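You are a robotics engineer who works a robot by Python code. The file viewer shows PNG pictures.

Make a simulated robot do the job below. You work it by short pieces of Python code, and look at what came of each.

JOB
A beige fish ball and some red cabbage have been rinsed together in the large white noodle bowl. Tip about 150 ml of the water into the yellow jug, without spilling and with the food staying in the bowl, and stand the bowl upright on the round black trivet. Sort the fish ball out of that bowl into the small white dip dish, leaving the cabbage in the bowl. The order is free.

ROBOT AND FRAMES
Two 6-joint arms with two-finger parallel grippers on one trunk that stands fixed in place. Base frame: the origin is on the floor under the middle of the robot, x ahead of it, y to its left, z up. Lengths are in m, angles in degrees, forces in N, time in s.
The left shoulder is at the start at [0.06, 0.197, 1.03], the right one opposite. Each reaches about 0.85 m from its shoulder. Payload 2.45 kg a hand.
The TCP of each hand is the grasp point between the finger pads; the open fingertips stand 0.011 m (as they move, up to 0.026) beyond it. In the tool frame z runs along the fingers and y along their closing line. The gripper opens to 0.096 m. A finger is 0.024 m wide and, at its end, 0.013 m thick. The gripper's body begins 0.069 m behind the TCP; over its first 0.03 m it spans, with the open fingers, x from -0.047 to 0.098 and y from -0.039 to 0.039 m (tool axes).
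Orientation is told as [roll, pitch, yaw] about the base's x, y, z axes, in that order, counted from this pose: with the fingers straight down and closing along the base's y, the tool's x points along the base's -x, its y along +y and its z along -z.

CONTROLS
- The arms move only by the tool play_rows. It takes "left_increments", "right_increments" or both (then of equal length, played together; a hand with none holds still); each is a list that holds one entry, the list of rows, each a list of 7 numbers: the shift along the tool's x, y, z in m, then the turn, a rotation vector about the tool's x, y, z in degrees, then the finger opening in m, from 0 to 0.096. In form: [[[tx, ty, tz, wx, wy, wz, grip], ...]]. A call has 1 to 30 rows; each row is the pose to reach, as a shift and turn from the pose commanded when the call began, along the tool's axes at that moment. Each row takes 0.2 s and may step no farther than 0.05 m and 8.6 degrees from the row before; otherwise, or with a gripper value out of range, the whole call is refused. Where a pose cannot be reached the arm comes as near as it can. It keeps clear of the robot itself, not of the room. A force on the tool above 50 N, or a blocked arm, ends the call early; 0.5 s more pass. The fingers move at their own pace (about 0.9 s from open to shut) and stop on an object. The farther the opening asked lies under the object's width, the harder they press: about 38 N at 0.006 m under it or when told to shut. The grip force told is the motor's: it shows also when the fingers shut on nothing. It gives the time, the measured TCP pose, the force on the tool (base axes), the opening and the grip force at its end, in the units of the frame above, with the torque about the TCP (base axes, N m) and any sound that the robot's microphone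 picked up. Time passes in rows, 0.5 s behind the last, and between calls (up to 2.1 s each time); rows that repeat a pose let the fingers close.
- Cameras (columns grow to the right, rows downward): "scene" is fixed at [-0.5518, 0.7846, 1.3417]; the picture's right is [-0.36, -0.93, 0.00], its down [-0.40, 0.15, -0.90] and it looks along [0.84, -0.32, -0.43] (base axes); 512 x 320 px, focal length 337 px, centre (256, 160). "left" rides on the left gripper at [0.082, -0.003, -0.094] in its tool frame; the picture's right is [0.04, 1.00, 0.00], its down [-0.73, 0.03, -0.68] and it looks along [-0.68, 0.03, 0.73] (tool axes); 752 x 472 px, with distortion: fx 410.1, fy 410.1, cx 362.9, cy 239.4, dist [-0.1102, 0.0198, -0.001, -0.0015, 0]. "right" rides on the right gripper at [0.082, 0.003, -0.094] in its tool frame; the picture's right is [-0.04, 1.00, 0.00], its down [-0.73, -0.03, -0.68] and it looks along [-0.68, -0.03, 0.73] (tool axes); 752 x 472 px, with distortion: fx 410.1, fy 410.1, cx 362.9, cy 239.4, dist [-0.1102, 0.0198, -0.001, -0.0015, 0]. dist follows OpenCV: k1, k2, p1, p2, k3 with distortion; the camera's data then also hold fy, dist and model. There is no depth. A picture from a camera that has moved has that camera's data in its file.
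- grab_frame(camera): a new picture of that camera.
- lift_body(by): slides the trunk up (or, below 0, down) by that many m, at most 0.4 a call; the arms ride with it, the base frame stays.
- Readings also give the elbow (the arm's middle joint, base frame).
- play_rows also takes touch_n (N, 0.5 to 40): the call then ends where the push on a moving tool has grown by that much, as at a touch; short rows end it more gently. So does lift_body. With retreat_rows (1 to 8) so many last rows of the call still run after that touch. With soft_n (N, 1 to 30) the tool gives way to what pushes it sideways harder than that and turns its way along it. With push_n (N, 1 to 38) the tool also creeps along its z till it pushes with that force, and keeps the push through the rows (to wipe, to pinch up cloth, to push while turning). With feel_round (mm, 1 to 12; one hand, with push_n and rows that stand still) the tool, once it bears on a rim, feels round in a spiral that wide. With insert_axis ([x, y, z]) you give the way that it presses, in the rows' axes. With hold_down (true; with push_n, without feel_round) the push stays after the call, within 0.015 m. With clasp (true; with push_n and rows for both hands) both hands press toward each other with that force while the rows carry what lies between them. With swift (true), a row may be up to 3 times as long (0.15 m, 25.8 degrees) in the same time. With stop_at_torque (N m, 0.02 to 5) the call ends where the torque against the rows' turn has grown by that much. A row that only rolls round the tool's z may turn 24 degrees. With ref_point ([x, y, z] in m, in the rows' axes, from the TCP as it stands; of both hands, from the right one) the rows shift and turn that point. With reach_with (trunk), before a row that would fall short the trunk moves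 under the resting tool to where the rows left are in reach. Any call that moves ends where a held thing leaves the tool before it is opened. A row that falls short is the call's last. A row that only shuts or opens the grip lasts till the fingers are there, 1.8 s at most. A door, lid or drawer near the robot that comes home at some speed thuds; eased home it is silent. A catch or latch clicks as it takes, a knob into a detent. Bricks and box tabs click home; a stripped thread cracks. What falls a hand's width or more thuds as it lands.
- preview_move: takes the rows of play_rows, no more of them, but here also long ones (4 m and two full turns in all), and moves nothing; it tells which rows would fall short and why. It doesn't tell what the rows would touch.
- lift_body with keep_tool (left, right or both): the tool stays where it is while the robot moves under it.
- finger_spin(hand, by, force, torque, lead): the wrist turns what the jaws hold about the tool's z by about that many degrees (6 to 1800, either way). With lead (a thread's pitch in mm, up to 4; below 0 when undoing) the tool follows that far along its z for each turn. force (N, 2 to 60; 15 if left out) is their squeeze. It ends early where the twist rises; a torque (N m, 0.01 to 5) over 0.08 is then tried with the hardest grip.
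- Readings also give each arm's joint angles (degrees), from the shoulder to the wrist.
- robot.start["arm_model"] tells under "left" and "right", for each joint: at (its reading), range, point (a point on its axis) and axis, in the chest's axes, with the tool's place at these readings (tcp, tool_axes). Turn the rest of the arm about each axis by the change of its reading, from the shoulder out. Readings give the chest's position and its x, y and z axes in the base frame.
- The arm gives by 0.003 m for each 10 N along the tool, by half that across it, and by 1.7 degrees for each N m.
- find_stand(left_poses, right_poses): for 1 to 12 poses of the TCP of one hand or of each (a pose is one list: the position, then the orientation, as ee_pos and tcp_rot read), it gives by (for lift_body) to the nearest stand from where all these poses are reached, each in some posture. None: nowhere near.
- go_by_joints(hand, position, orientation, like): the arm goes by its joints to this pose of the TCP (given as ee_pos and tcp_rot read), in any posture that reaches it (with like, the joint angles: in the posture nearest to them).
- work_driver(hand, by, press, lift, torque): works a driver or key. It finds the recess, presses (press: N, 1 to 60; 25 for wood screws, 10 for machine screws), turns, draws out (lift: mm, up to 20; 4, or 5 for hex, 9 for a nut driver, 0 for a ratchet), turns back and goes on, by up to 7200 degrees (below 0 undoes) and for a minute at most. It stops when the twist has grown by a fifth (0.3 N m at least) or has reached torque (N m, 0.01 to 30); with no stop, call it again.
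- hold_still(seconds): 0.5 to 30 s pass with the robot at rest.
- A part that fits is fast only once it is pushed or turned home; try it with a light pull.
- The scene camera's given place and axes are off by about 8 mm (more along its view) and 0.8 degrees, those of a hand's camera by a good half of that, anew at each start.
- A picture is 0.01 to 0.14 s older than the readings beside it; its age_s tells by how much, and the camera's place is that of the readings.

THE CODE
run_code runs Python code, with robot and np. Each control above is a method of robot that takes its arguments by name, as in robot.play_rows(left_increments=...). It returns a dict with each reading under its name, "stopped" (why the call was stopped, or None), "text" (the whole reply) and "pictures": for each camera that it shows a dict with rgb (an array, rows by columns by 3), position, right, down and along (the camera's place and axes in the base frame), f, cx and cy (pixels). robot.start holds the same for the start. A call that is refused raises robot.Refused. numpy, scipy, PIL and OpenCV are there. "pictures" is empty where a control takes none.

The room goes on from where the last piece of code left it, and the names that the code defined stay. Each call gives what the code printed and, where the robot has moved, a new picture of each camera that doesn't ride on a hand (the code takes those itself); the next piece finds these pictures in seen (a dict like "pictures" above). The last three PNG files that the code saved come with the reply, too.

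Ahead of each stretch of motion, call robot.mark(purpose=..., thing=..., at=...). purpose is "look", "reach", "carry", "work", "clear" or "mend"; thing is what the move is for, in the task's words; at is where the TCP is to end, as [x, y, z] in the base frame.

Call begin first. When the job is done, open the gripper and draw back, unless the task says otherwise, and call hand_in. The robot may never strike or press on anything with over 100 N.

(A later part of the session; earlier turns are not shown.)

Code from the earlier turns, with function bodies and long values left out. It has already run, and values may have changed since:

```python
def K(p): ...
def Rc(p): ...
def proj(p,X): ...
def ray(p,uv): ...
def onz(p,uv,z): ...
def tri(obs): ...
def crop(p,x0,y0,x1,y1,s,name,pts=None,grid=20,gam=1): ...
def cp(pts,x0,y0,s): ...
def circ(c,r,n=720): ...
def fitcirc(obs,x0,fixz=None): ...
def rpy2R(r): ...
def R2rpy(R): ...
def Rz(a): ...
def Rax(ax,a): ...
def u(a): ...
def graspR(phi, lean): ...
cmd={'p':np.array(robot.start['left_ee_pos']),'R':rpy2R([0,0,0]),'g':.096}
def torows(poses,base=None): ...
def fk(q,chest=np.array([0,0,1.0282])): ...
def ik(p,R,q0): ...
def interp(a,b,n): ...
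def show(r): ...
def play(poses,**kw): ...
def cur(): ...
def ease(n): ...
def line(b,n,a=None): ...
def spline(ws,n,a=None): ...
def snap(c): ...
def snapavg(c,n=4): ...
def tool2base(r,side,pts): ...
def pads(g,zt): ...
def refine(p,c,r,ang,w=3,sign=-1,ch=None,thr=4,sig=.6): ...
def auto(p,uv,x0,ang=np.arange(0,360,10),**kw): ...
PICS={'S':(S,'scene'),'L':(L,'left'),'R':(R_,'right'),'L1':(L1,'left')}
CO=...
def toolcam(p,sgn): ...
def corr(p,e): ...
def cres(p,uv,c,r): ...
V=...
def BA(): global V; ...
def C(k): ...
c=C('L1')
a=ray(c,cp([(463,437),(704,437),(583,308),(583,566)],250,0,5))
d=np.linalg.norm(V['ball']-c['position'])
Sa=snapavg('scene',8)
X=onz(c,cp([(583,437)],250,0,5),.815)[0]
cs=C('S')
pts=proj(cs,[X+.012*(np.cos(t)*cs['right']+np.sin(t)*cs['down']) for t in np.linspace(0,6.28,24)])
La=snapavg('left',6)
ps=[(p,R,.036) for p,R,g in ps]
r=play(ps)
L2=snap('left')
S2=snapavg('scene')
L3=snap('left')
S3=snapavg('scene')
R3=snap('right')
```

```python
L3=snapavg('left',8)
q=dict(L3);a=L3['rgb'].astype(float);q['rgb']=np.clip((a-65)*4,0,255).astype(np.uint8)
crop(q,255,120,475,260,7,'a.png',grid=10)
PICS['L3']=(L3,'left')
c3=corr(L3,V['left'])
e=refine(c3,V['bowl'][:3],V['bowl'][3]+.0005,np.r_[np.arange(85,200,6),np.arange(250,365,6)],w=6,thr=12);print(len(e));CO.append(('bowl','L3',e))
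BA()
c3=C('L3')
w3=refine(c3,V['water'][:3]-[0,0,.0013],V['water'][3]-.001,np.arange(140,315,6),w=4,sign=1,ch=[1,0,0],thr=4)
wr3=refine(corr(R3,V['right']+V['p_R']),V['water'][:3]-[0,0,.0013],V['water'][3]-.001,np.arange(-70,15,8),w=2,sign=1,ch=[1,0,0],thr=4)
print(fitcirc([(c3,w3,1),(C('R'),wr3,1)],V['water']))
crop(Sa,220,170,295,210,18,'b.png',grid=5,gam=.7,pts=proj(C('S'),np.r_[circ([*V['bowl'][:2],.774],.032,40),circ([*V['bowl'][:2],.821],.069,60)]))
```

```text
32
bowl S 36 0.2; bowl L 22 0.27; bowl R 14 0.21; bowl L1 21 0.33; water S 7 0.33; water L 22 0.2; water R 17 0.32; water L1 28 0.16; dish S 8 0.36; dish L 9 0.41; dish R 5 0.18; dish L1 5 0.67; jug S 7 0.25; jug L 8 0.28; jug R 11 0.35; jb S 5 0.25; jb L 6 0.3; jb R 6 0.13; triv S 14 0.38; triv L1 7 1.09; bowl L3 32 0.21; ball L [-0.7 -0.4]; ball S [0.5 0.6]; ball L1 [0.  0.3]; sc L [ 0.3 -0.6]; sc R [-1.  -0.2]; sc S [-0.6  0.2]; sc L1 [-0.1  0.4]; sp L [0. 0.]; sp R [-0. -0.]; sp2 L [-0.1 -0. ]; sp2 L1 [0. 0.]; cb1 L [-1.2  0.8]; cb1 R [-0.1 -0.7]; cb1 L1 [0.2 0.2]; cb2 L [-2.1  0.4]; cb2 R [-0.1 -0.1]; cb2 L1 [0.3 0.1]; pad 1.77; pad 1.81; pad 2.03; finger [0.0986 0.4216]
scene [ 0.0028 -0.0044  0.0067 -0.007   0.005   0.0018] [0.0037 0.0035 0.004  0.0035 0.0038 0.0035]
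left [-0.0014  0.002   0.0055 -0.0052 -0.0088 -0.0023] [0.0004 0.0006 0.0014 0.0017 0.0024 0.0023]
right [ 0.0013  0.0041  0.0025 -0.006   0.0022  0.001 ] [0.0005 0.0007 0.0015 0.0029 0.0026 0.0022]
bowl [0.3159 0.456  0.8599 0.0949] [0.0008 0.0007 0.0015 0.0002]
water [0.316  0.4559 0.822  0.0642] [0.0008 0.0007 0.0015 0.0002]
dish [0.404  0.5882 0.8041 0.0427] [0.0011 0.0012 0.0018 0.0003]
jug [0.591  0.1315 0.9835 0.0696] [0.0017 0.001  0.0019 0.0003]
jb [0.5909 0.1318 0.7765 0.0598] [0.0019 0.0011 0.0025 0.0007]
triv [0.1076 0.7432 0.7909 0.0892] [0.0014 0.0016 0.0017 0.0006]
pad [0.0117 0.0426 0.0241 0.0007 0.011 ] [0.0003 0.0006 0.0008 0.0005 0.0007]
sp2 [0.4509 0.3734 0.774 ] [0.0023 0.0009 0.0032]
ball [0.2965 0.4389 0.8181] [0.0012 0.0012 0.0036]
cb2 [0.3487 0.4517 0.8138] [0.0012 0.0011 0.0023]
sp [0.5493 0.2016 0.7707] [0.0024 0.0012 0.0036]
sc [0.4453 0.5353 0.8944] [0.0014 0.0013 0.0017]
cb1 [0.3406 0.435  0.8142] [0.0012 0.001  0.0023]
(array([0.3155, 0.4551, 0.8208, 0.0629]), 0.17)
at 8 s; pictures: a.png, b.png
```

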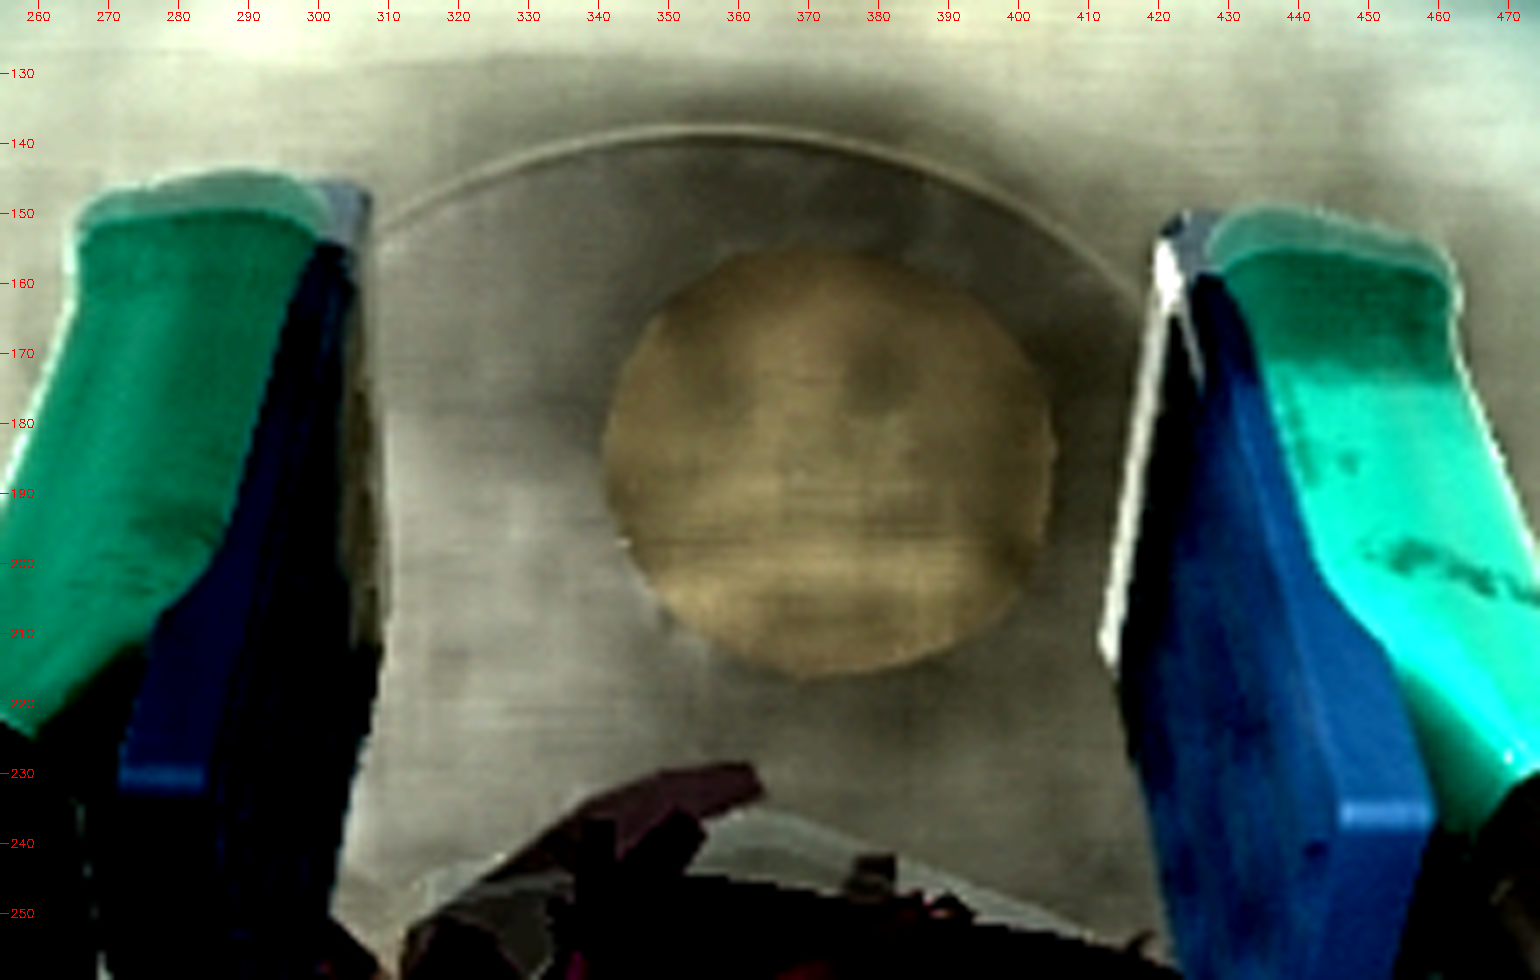

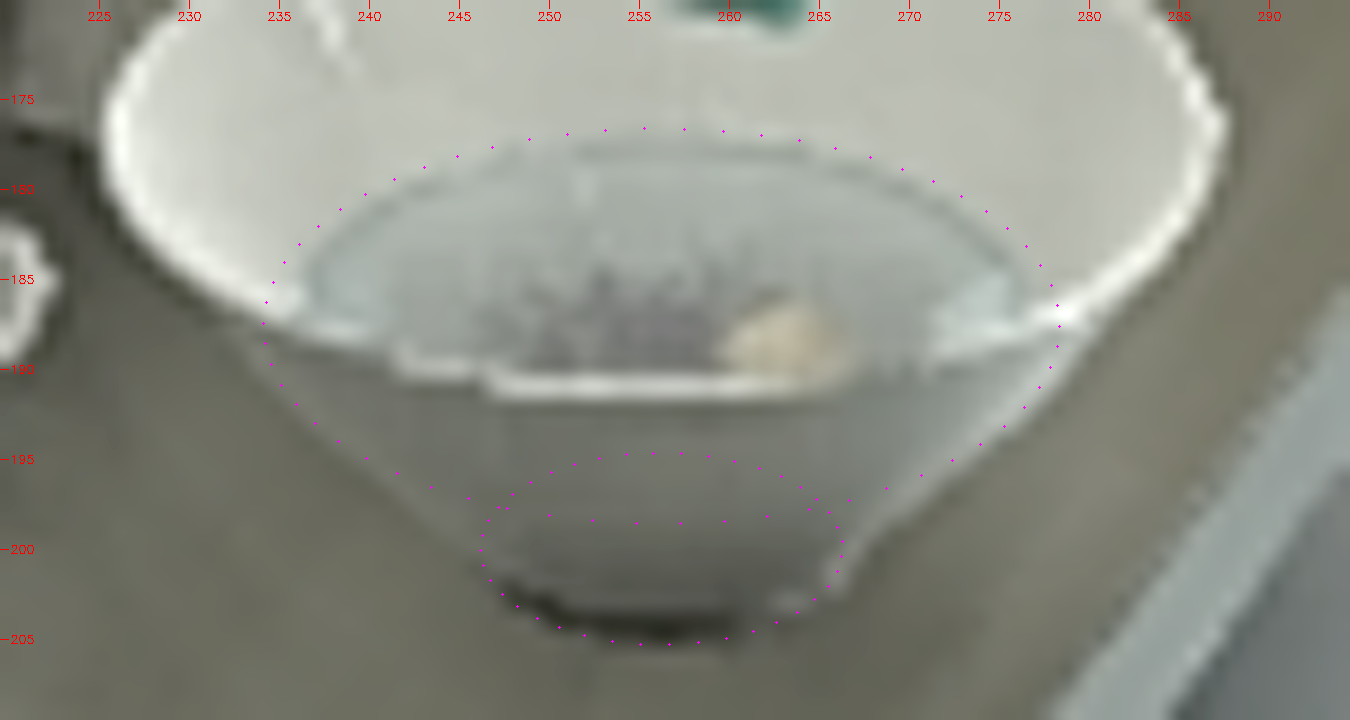

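```python
def onzr(p,uv,z,zw,n):
    v=ray(p,uv);A=onz(p,uv,zw);h=v[:,:2]/n;vz=-np.sqrt(1-(h**2).sum(1));return A+np.c_[h,vz]*((z-zw)/vz)[:,None]
fl=cp([(380,228),(480,178),(600,142),(730,129),(860,142),(980,185),(1080,245),(1135,297)],255,120,7)
be=cp([(602,470),(1056,455),(815,248),(830,680),(828,464)],255,120,7)
Bc=V['bowl'][:2]
for n in (1,1.33):
    for z in (.778,.782,.786,.79,.794,.798,.802):
        Q=onzr(c3,fl,z,.8208,n);rr=np.linalg.norm(Q[:,:2]-Bc,axis=1)
        b=onzr(c3,be,z,.8208,n)
        l1=onzr(C('L1'),cp([(145,370),(165,320)],290,45,7),z,.822,n)
        print(n,z,'floor r',rr[[0,3,7]],np.linalg.norm(l1[:,:2]-Bc,axis=1),'ball',b[4],np.linalg.norm(b[0]-b[1]).round(4),np.linalg.norm(b[2]-b[3]).round(4),np.linalg.norm(b[4,:2]-Bc).round(4))
```

```text
1 0.778 floor r [0.0263 0.0231 0.0276] [0.0307 0.0295] ball [0.3115 0.4608 0.778 ] 0.0288 0.0333 0.0066
1 0.782 floor r [0.0274 0.0252 0.0282] [0.0304 0.0295] ball [0.3097 0.4587 0.782 ] 0.028 0.0324 0.0068
1 0.786 floor r [0.0286 0.0274 0.029 ] [0.0302 0.0297] ball [0.3079 0.4565 0.786 ] 0.0272 0.0315 0.008
1 0.79 floor r [0.03   0.0295 0.03  ] [0.0302 0.0299] ball [0.3061 0.4544 0.79  ] 0.0265 0.0306 0.0099
1 0.794 floor r [0.0316 0.0317 0.0312] [0.0302 0.0302] ball [0.3044 0.4522 0.794 ] 0.0257 0.0298 0.0122
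1 0.798 floor r [0.0332 0.0338 0.0325] [0.0304 0.0306] ball [0.3026 0.4501 0.798 ] 0.0249 0.0289 0.0146
1 0.802 floor r [0.0349 0.036  0.0339] [0.0306 0.0311] ball [0.3008 0.448  0.802 ] 0.0242 0.028 0.0171
1.33 0.778 floor r [0.0304 0.0298 0.0303] [0.0302 0.0299] ball [0.3055 0.4536 0.778 ] 0.0262 0.0291 0.0108
1.33 0.782 floor r [0.0314 0.0313 0.0311] [0.0302 0.0301] ball [0.3042 0.4521 0.782 ] 0.0256 0.0287 0.0123
1.33 0.786 floor r [0.0325 0.0328 0.032 ] [0.0303 0.0304] ball [0.303  0.4506 0.786 ] 0.0251 0.0282 0.014
1.33 0.79 floor r [0.0337 0.0343 0.033 ] [0.0304 0.0307] ball [0.3018 0.4492 0.79  ] 0.0246 0.0277 0.0157
1.33 0.794 floor r [0.0349 0.0359 0.034 ] [0.0306 0.0311] ball [0.3006 0.4477 0.794 ] 0.0241 0.0272 0.0174
1.33 0.798 floor r [0.0362 0.0374 0.0351] [0.0309 0.0315] ball [0.2994 0.4462 0.798 ] 0.0236 0.0267 0.0192
1.33 0.802 floor r [0.0374 0.0389 0.0363] [0.0312 0.0319] ball [0.2981 0.4448 0.802 ] 0.023 0.0262 0.021
at 8 s; pictures: none, as the robot has not moved
```

```python
ball=np.array([.3012,.4485,0]);off=np.array([.001,.0003,0])
tp=ball+.003*u(45)-.0015*u(135)-off;tp[2]=.8205
robot.mark(purpose='reach',thing='beige fish ball',at=list(map(float,tp)))
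Rb=rpy2R([0,0,45])
r=play(spline([(tp+[-.002,-.002,.008],Rb,.036),(tp,Rb,.036)],8),touch_n=3);show(r)
L4=snap('left');crop(L4,150,60,600,400,3,'a.png',gam=.8)
```

```text
{'stopped': None, 'clock': 10.3, 'left_ee_pos': [0.3038, 0.4489, 0.8222], 'left_tcp_rot': [-0.2, 0.0, 44.8], 'left_ft_force': [0.2, -0.3, 0.7], 'left_moment': [-0.02, 0.02, -0.03], 'left_opening': 0.0355, 'left_finger_force': 0.0, 'left_joint angles': [43.7, 17.8, 0.0, 125.2, -33.0, 26.6, 29.5], 'chest position': [0.0001, -0.0001, 1.0282]}
at 10 s; pictures: scene, a.png
```

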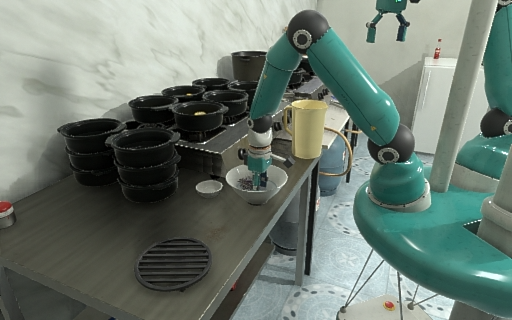

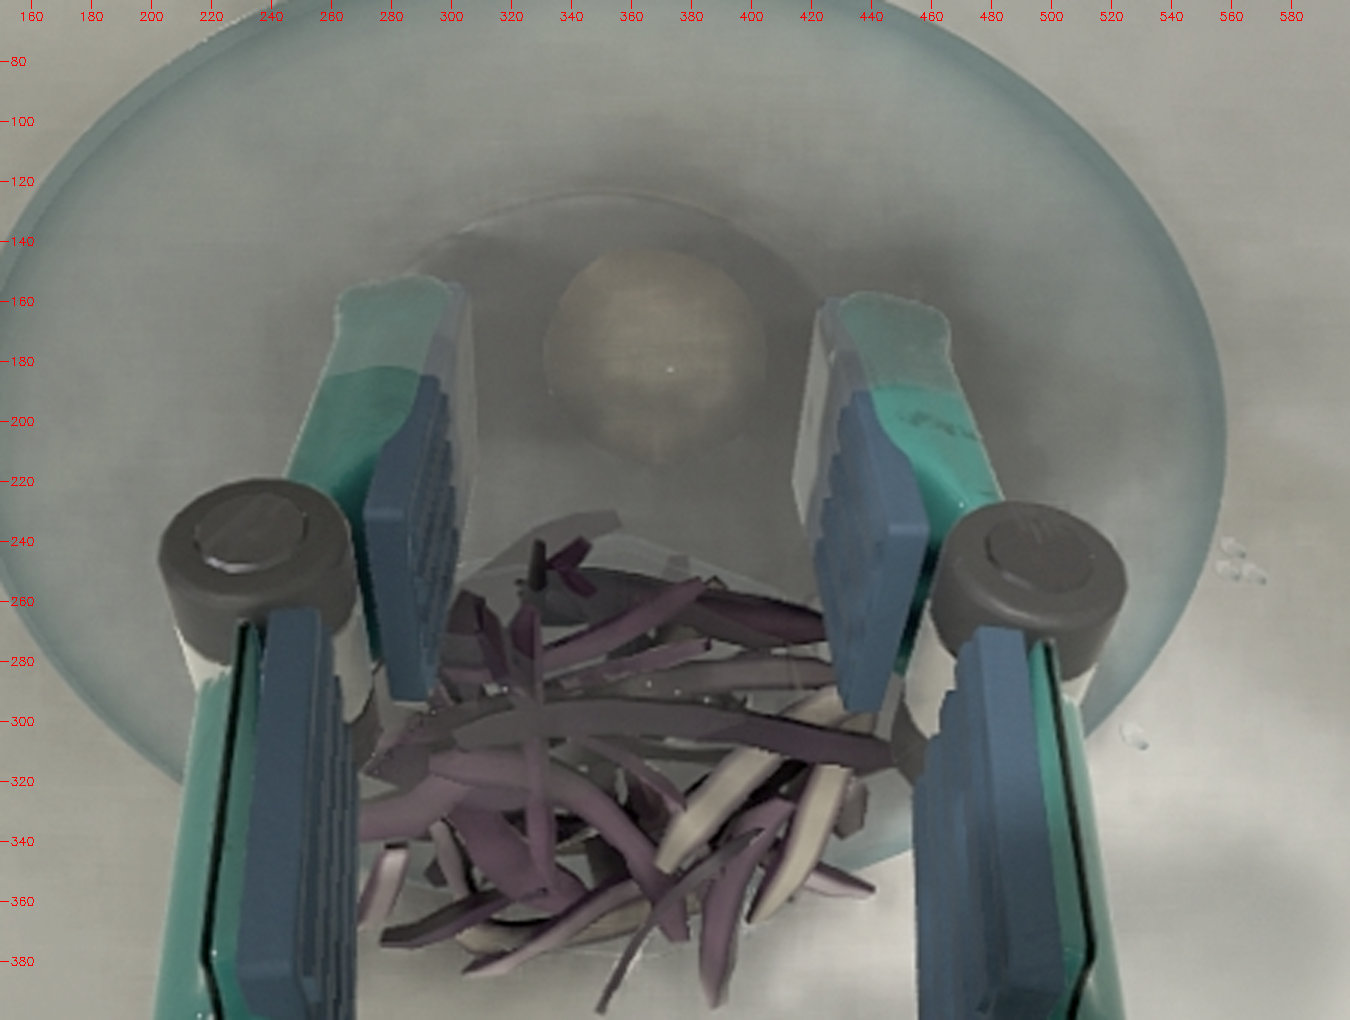

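```python
L4=snapavg('left',4);crop(L4,150,60,600,400,3,'a.png',gam=.8)
q=dict(L4);a=L4['rgb'].astype(float);q['rgb']=np.clip((a-35)*2.6,0,255).astype(np.uint8)
crop(q,255,120,475,260,7,'b.png',grid=10)
```

```text
at 10 s; pictures: a.png, b.png
```

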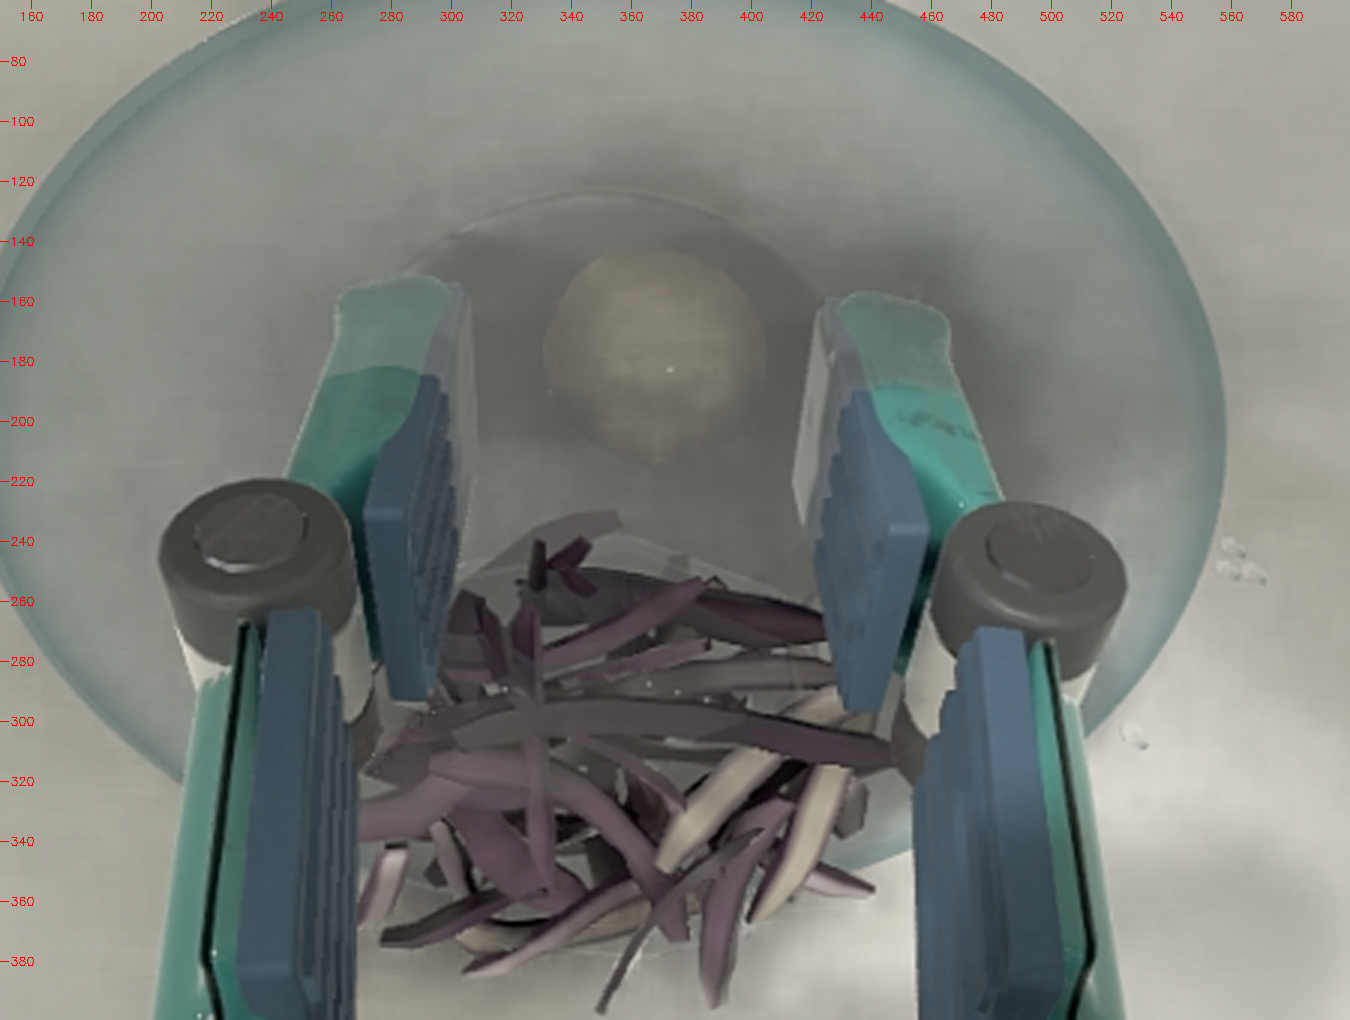

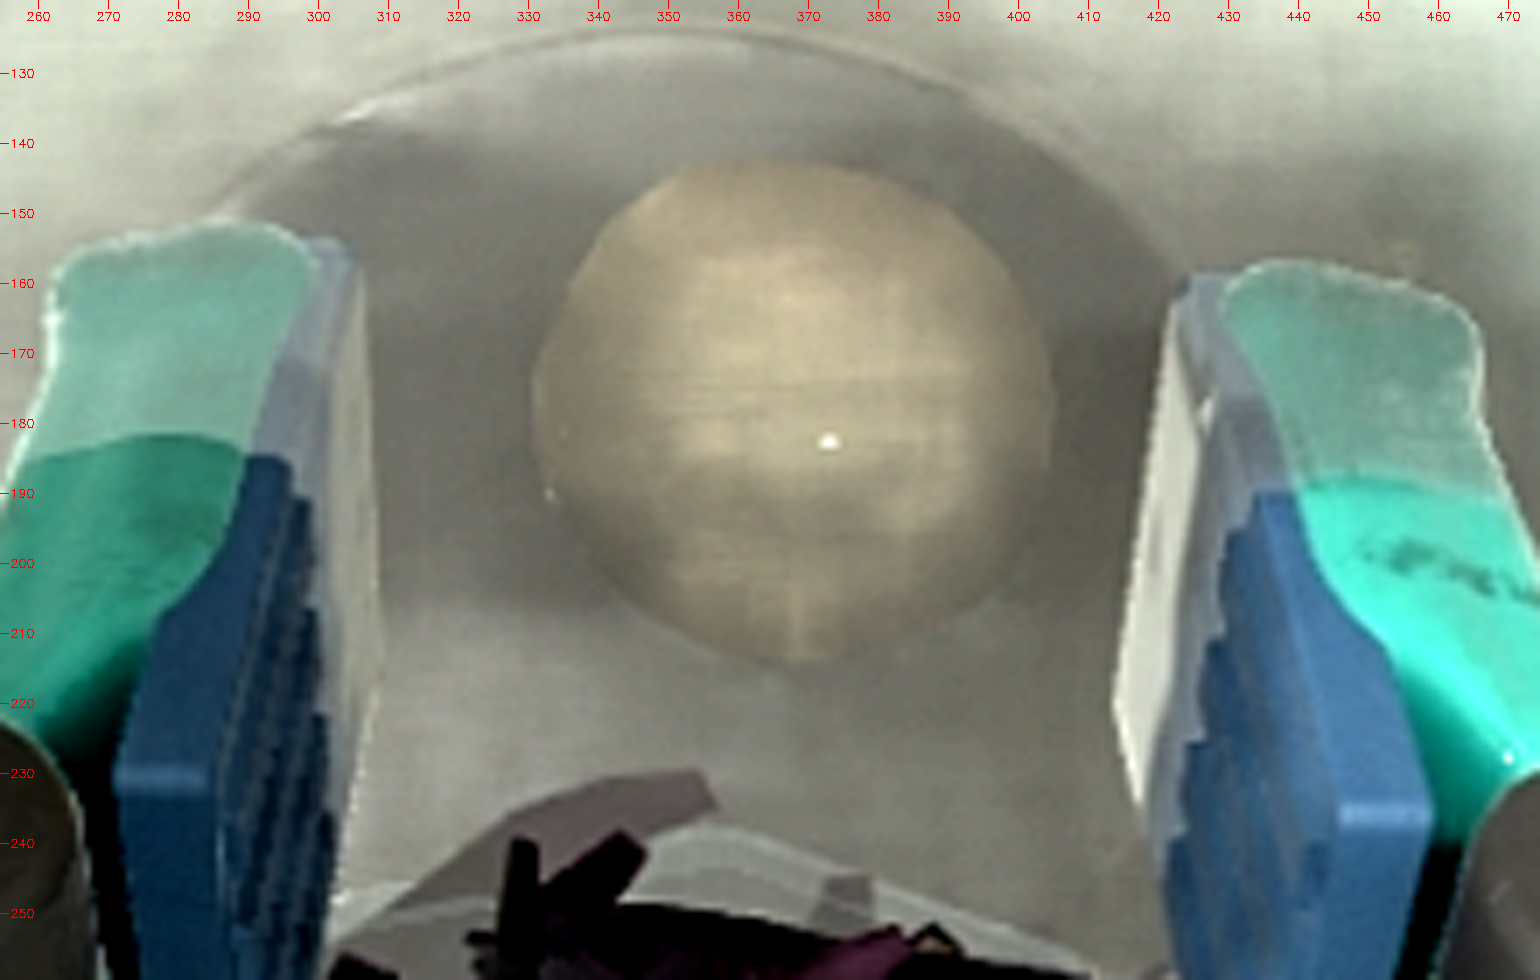

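```python
c4=corr(L4,V['left']+V['p_L3'])
tips=cp([(357,245),(382,680),(1182,280),(1112,705)],255,120,7)
be4=cp([(530,400),(1057,410),(780,155),(795,665),(793,408)],255,120,7)
fl4=cp([(215,205),(360,110),(520,48),(670,31),(830,48),(980,105),(1100,190),(1170,265)],255,120,7)
tcp=np.array(r['left_ee_pos'])
print('waterline',[(z,((onz(c4,cp([(287,458),(1255,493)],255,120,7),z)-tcp)@Rb)[:,:2].ravel()) for z in (.82,.822,.824)])
for n in (1,1.2,1.33):
    print(n,'tips',((onzr(c4,tips,.797,.822,n)-tcp)@Rb)[:,:2].ravel())
    for z in (.778,.782,.786,.79,.794,.798,.802):
        b=onzr(c4,be4,z,.822,n);Q=onzr(c4,fl4,z,.822,n);rr=np.linalg.norm(Q[:,:2]-Bc,axis=1)
        print('  ',z,b[4],((b[4]-tcp)@Rb)[:2],np.linalg.norm(b[0]-b[1]).round(4),rr[[0,3,7]])
```

```text
waterline [(0.82, array([ 0.0118, -0.0183,  0.0115,  0.02  ])), (0.822, array([ 0.0132, -0.018 ,  0.0129,  0.0195])), (0.824, array([ 0.0146, -0.0177,  0.0143,  0.019 ]))]
1 tips [ 0.0078 -0.0181 -0.0182 -0.018   0.0074  0.0204 -0.0185  0.0202]
   0.778 [0.3107 0.4607 0.778 ] [-0.0132  0.0034] 0.0296 [0.0273 0.0231 0.029 ]
   0.782 [0.3089 0.4586 0.782 ] [-0.0105  0.0033] 0.0287 [0.0278 0.0251 0.0292]
   0.786 [0.3072 0.4566 0.786 ] [-0.0078  0.0031] 0.0278 [0.0284 0.0271 0.0297]
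   0.79 [0.3054 0.4546 0.79  ] [-0.0052  0.0029] 0.027 [0.0293 0.0291 0.0303]
   0.794 [0.3037 0.4526 0.794 ] [-0.0025  0.0027] 0.0261 [0.0304 0.0311 0.0311]
   0.798 [0.3019 0.4505 0.798 ] [0.0001 0.0025] 0.0252 [0.0315 0.0331 0.0321]
   0.802 [0.3002 0.4485 0.802 ] [0.0028 0.0023] 0.0243 [0.0329 0.0351 0.0333]
1.2 tips [ 0.0109 -0.0174 -0.0132 -0.0173  0.0106  0.0193 -0.0134  0.019 ]
   0.778 [0.3065 0.4558 0.778 ] [-0.0068  0.003 ] 0.0275 [0.0287 0.0274 0.0298]
   0.782 [0.3051 0.4542 0.782 ] [-0.0047  0.0028] 0.0268 [0.0294 0.029  0.0304]
   0.786 [0.3038 0.4526 0.786 ] [-0.0026  0.0027] 0.0261 [0.0302 0.0306 0.031 ]
   0.79 [0.3024 0.4511 0.79  ] [-0.0005  0.0025] 0.0254 [0.0312 0.0322 0.0318]
   0.794 [0.301  0.4495 0.794 ] [0.0015 0.0024] 0.0247 [0.0322 0.0338 0.0327]
   0.798 [0.2997 0.4479 0.798 ] [0.0036 0.0022] 0.0241 [0.0332 0.0354 0.0336]
   0.802 [0.2983 0.4463 0.802 ] [0.0057 0.0021] 0.0234 [0.0344 0.037  0.0347]
1.33 tips [ 0.0122 -0.0171 -0.0112 -0.0169  0.0119  0.0188 -0.0114  0.0185]
   0.778 [0.3047 0.4537 0.778 ] [-0.004   0.0028] 0.0266 [0.0296 0.0294 0.0306]
   0.782 [0.3035 0.4523 0.782 ] [-0.0022  0.0026] 0.026 [0.0304 0.0308 0.0312]
   0.786 [0.3023 0.4509 0.786 ] [-0.0004  0.0025] 0.0254 [0.0312 0.0322 0.0318]
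   0.79 [0.3011 0.4495 0.79  ] [0.0015 0.0024] 0.0248 [0.0321 0.0337 0.0326]
   0.794 [0.2999 0.4482 0.794 ] [0.0033 0.0022] 0.0242 [0.033  0.0351 0.0334]
   0.798 [0.2987 0.4468 0.798 ] [0.0051 0.0021] 0.0236 [0.034  0.0365 0.0343]
   0.802 [0.2975 0.4454 0.802 ] [0.007 0.002] 0.023 [0.0351 0.0379 0.0353]
at 10 s; pictures: none, as the robot has not moved
```

```python
tp=cmd['p']+[0,0,-.0072]
robot.mark(purpose='reach',thing='beige fish ball',at=list(map(float,tp)))
ps=line((tp,Rb,.03),4);ps=[(p,R,.030) for p,R,g in ps]+[(tp,Rb,.0205)]*2
r=play(ps,touch_n=5);show(r)
L5=snap('left');crop(L5,150,60,600,400,3,'a.png',gam=.8)
```

```text
{'stopped': 'stopped in row 6 (left hand): the held thing left the tool; the commanded pose is now the measured one', 'clock': 13.1, 'left_ee_pos': [0.303, 0.4507, 0.8162], 'left_tcp_rot': [-0.1, 0.1, 44.8], 'left_ft_force': [0.3, 0.8, 0.3], 'left_moment': [-0.04, 0.0, -0.02], 'left_opening': 0.0216, 'left_finger_force': 1.9, 'left_joint angles': [44.0, 18.9, 0.0, 125.2, -34.7, 25.7, 31.0], 'chest position': [0.0, -0.0, 1.0282]}
at 13 s; pictures: scene, a.png
```

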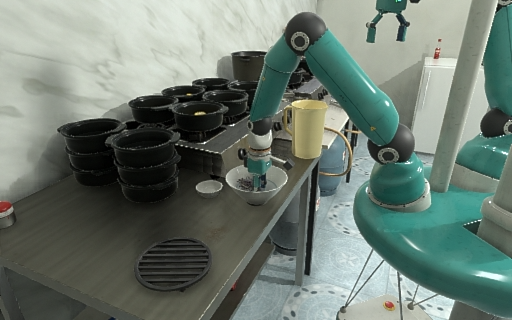

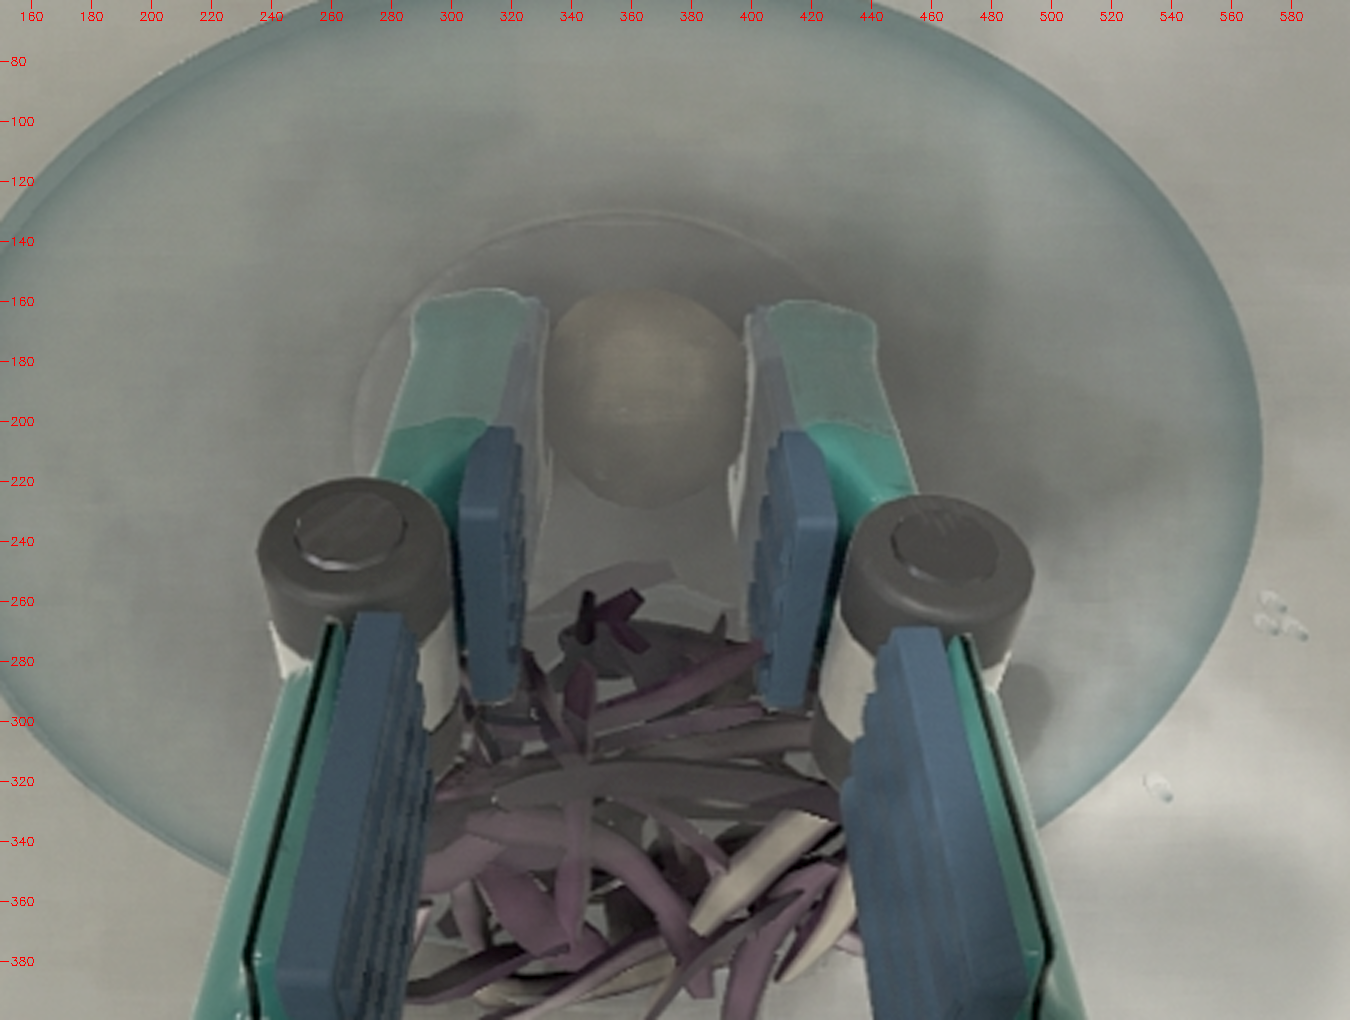

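```python
robot.mark(purpose='carry',thing='beige fish ball',at=[.404,.588,.812])
r=play(spline([(np.array([.3025,.450,.865]),Rb,.0205),(np.array([.318,.471,.915]),Rb,.0205)],12));show(r)
L6=snap('left');crop(L6,0,0,752,472,2,'a.png',grid=50);S6=snapavg('scene');crop(S6,185,130,305,225,8,'c.png')
```

```text
{'stopped': None, 'clock': 16.0, 'left_ee_pos': [0.3194, 0.4701, 0.9136], 'left_tcp_rot': [-0.1, 0.1, 44.8], 'left_ft_force': [-0.3, 0.0, 0.1], 'left_moment': [0.02, -0.01, -0.01], 'left_opening': 0.0208, 'left_finger_force': 0.5, 'left_joint angles': [40.4, 8.2, 0.0, 116.1, -21.9, 44.5, 18.7], 'chest position': [0.0001, -0.0001, 1.0282]}
at 16 s; pictures: scene, a.png, c.png
```

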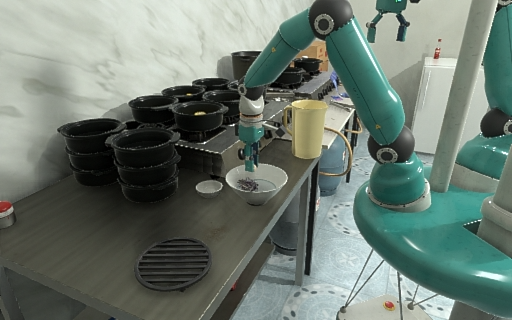

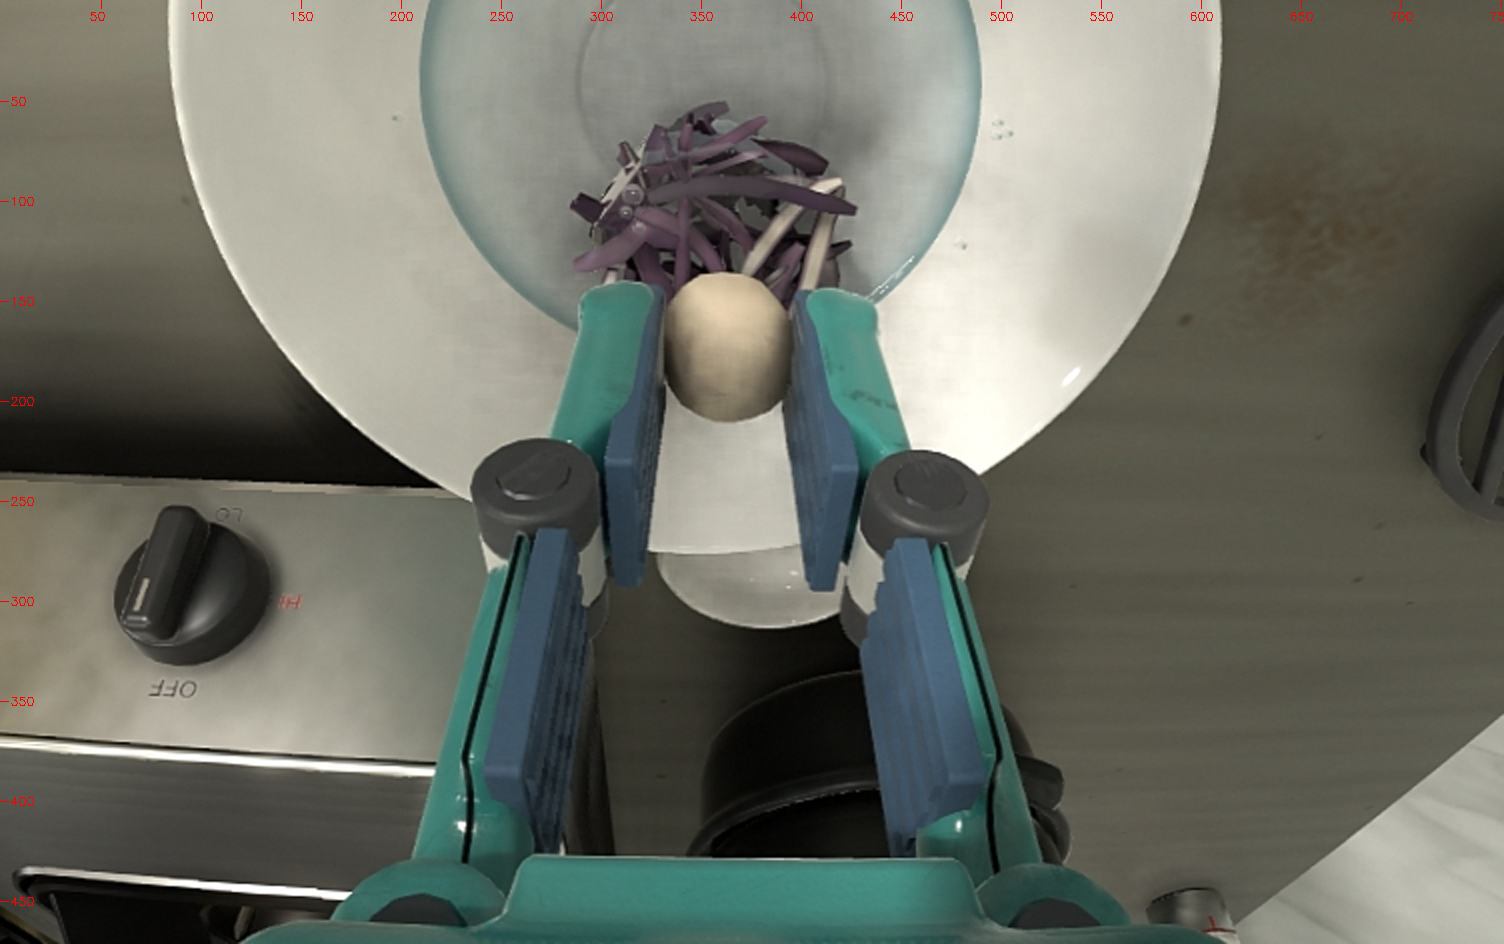

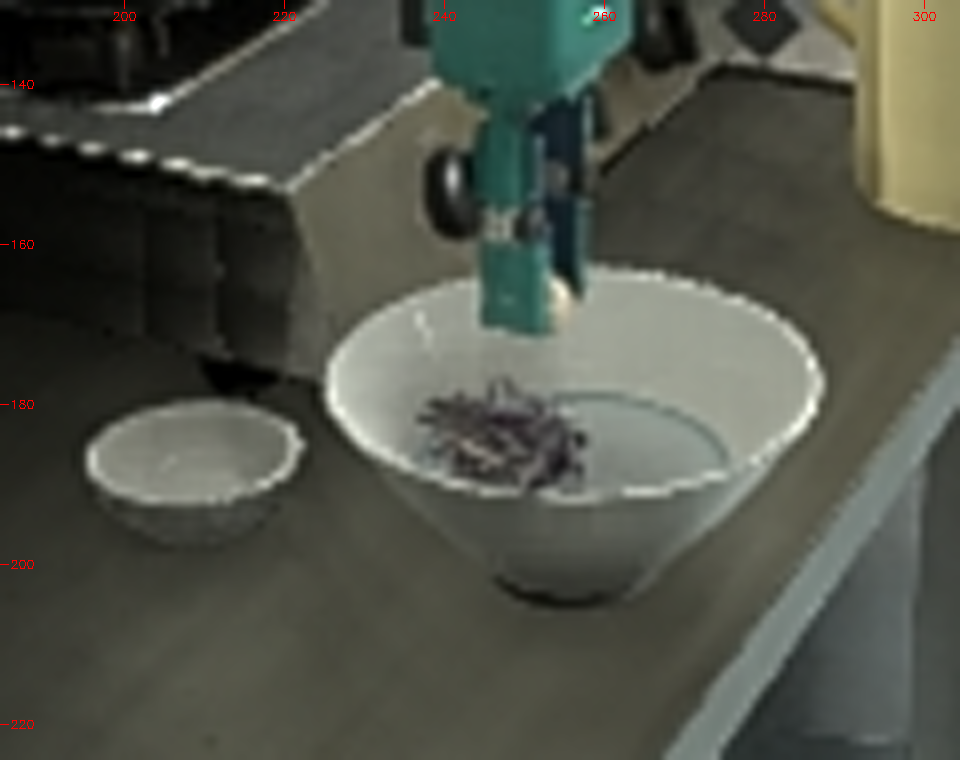

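```python
pl=np.array([(593,215),(612,175),(660,150),(710,150),(741,185),(725,230),(680,258),(630,263),(600,245)],float)
pS=np.array([(335,425),(370,393),(440,383),(500,392),(525,412),(490,437),(420,449),(360,443)],float)/3-.5
x,e=fitcirc([(C('L'),pl,1),(C('S'),pS,1)],[.42,.78,.97,.1]);print(x,e,'gap',np.linalg.norm(x[:2]-V['dish'][:2])-x[3])
assert np.linalg.norm(x[:2]-V['dish'][:2])-x[3]>.075
D=np.array([.4035,.5895,0])
robot.mark(purpose='carry',thing='beige fish ball',at=[.4035,.5895,.817])
ps=spline([(np.array([.375,.55,.915]),Rb,.018),(D+[-.003,-.004,.885],Rb,.018),(D+[0,0,.85],Rb,.018),(D+[0,0,.8185],Rb,.018)],20)
r=play([(p,R,.018) for p,R,g in ps]);show(r)
L7=snap('left');crop(L7,0,0,752,472,2,'a.png',grid=50);S7=snapavg('scene');crop(S7,165,130,305,225,8,'c.png')
```

```text
[0.4846 0.7591 0.9683 0.1005] 3.98 gap 0.0884579914626234
{'stopped': None, 'clock': 20.3, 'left_ee_pos': [0.4037, 0.5894, 0.8185], 'left_tcp_rot': [0.0, 0.0, 44.9], 'left_ft_force': [0.1, -0.8, 2.7], 'left_moment': [-0.06, -0.02, -0.01], 'left_opening': 0.0204, 'left_finger_force': 10.0, 'left_joint angles': [46.7, 37.3, 0.0, 80.0, -18.1, 49.3, 8.4], 'chest position': [0.0, -0.0004, 1.0283]}
at 20 s; pictures: scene, a.png, c.png
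```

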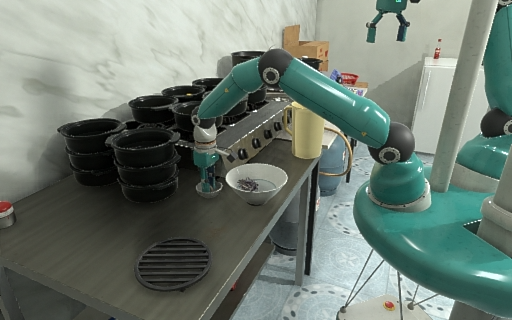

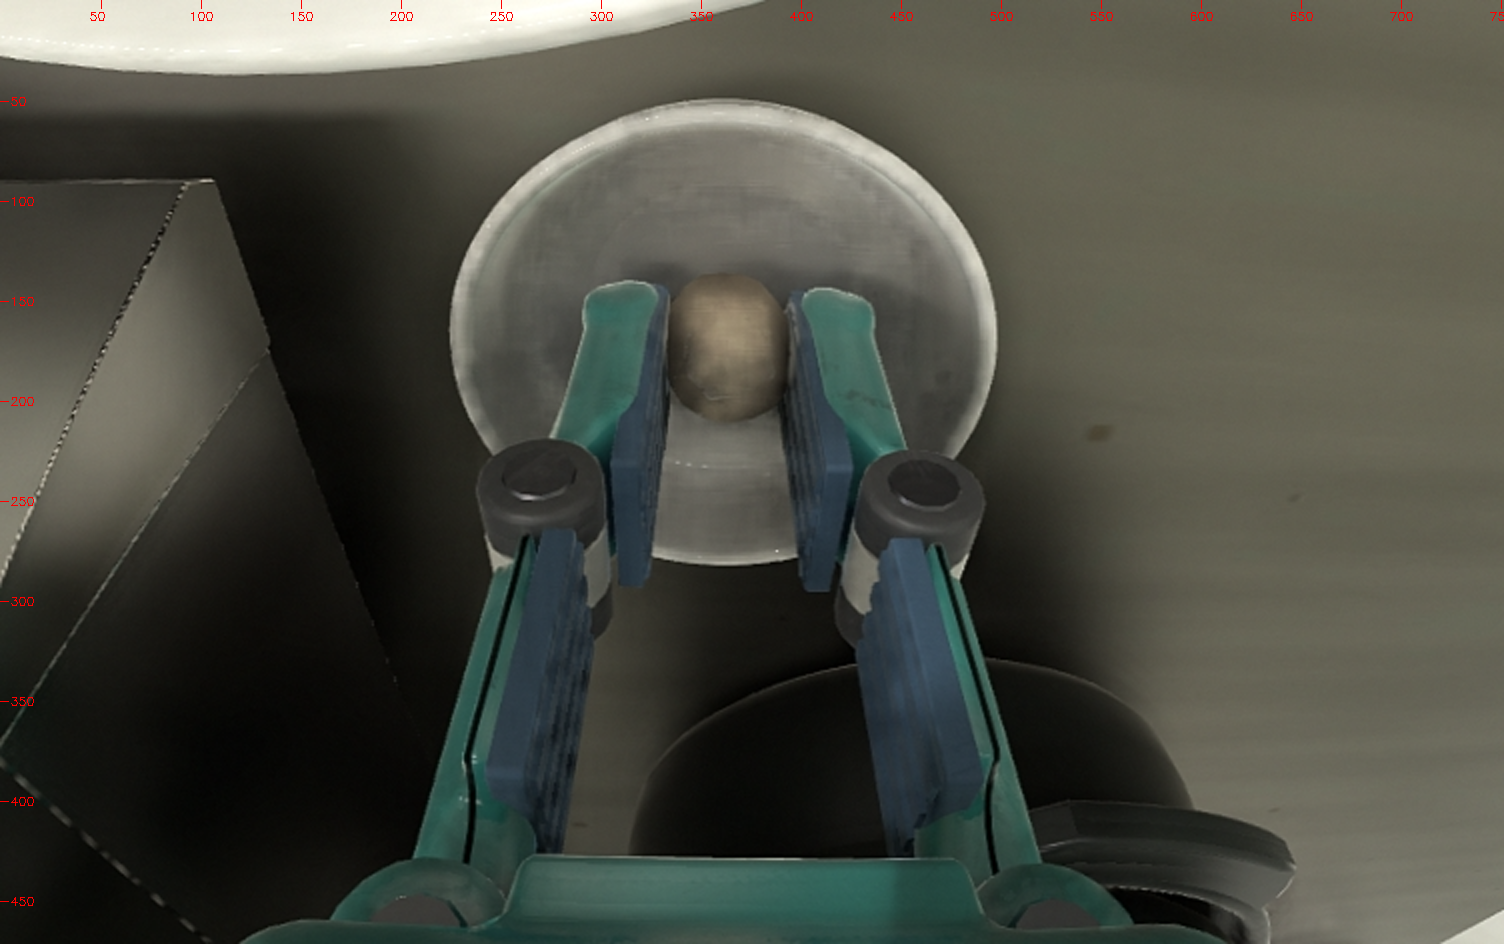

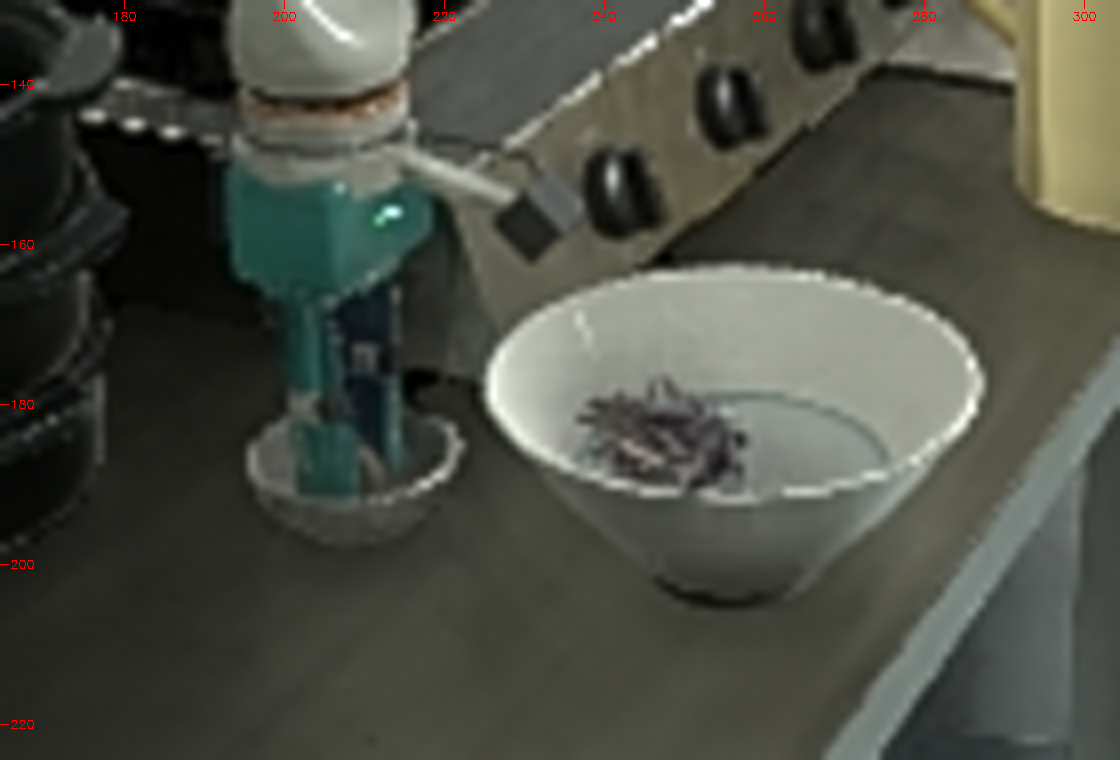

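```python
c6=corr(L6,V['left'])
e6=refine(c6,V['bowl'][:3],V['bowl'][3],np.r_[np.arange(-60,15,5),np.arange(85,160,5)],w=10,thr=12)
print('bowl now',fitcirc([(c6,e6,1)],V['bowl'],fixz=V['bowl'][2]))
x,_=fitcirc([(c6,e6,1)],V['bowl'],fixz=V['bowl'][2])
B=np.array([x[0],x[1],.860]);Rg=graspR(135,35);rim=B+.093*u(135)
p0=cmd['p'].copy()
robot.mark(purpose='clear',thing='beige fish ball',at=[float(p0[0]),float(p0[1]),.875])
r=play([(p0,Rb,.032)]+line((p0+[-.002,0,.055],Rb,.032),5,a=(p0,Rb,.032)));show(r)
L8=snap('left')
pre=rim-.045*Rg[:,2]
if r['stopped'] is None:
    robot.mark(purpose='reach',thing='large white noodle bowl',at=list(map(float,rim+.01*Rg[:,2])))
    r=play(spline([(np.array([.375,.59,.905]),graspR(135,5),.032),(np.array([.29,.575,.915]),graspR(135,24),.032),(pre,Rg,.032)],13));show(r)
L9=snap('left');crop(L9,0,0,752,472,2,'a.png',grid=50);S9=snapavg('scene');crop(S9,165,110,305,225,8,'c.png');crop(L8,0,0,752,472,1,'b.png',grid=0)
```

```text
bowl now (array([0.3137, 0.4567, 0.8561, 0.0951]), 0.36)
{'stopped': None, 'clock': 22.4, 'left_ee_pos': [0.4026, 0.5907, 0.8732], 'left_tcp_rot': [0.0, 0.0, 44.9], 'left_ft_force': [0.2, 0.1, 0.7], 'left_moment': [-0.02, 0.02, 0.0], 'left_opening': 0.0318, 'left_finger_force': 0.0, 'left_joint angles': [45.3, 31.9, 0.0, 79.0, -16.9, 55.7, 7.4], 'chest position': [0.0002, -0.0, 1.0282]}
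{'stopped': None, 'clock': 25.2, 'left_ee_pos': [0.23, 0.5403, 0.8971], 'left_tcp_rot': [-34.9, -0.2, 44.9], 'left_ft_force': [-0.2, -0.3, 0.1], 'left_moment': [0.03, -0.01, 0.0], 'left_opening': 0.0318, 'left_finger_force': 0.0, 'left_joint angles': [78.4, 17.1, 0.0, 103.4, 28.0, 63.3, -51.4], 'chest position': [-0.0001, -0.0, 1.0282]}
at 25 s; pictures: scene, a.png, c.png, b.png
```

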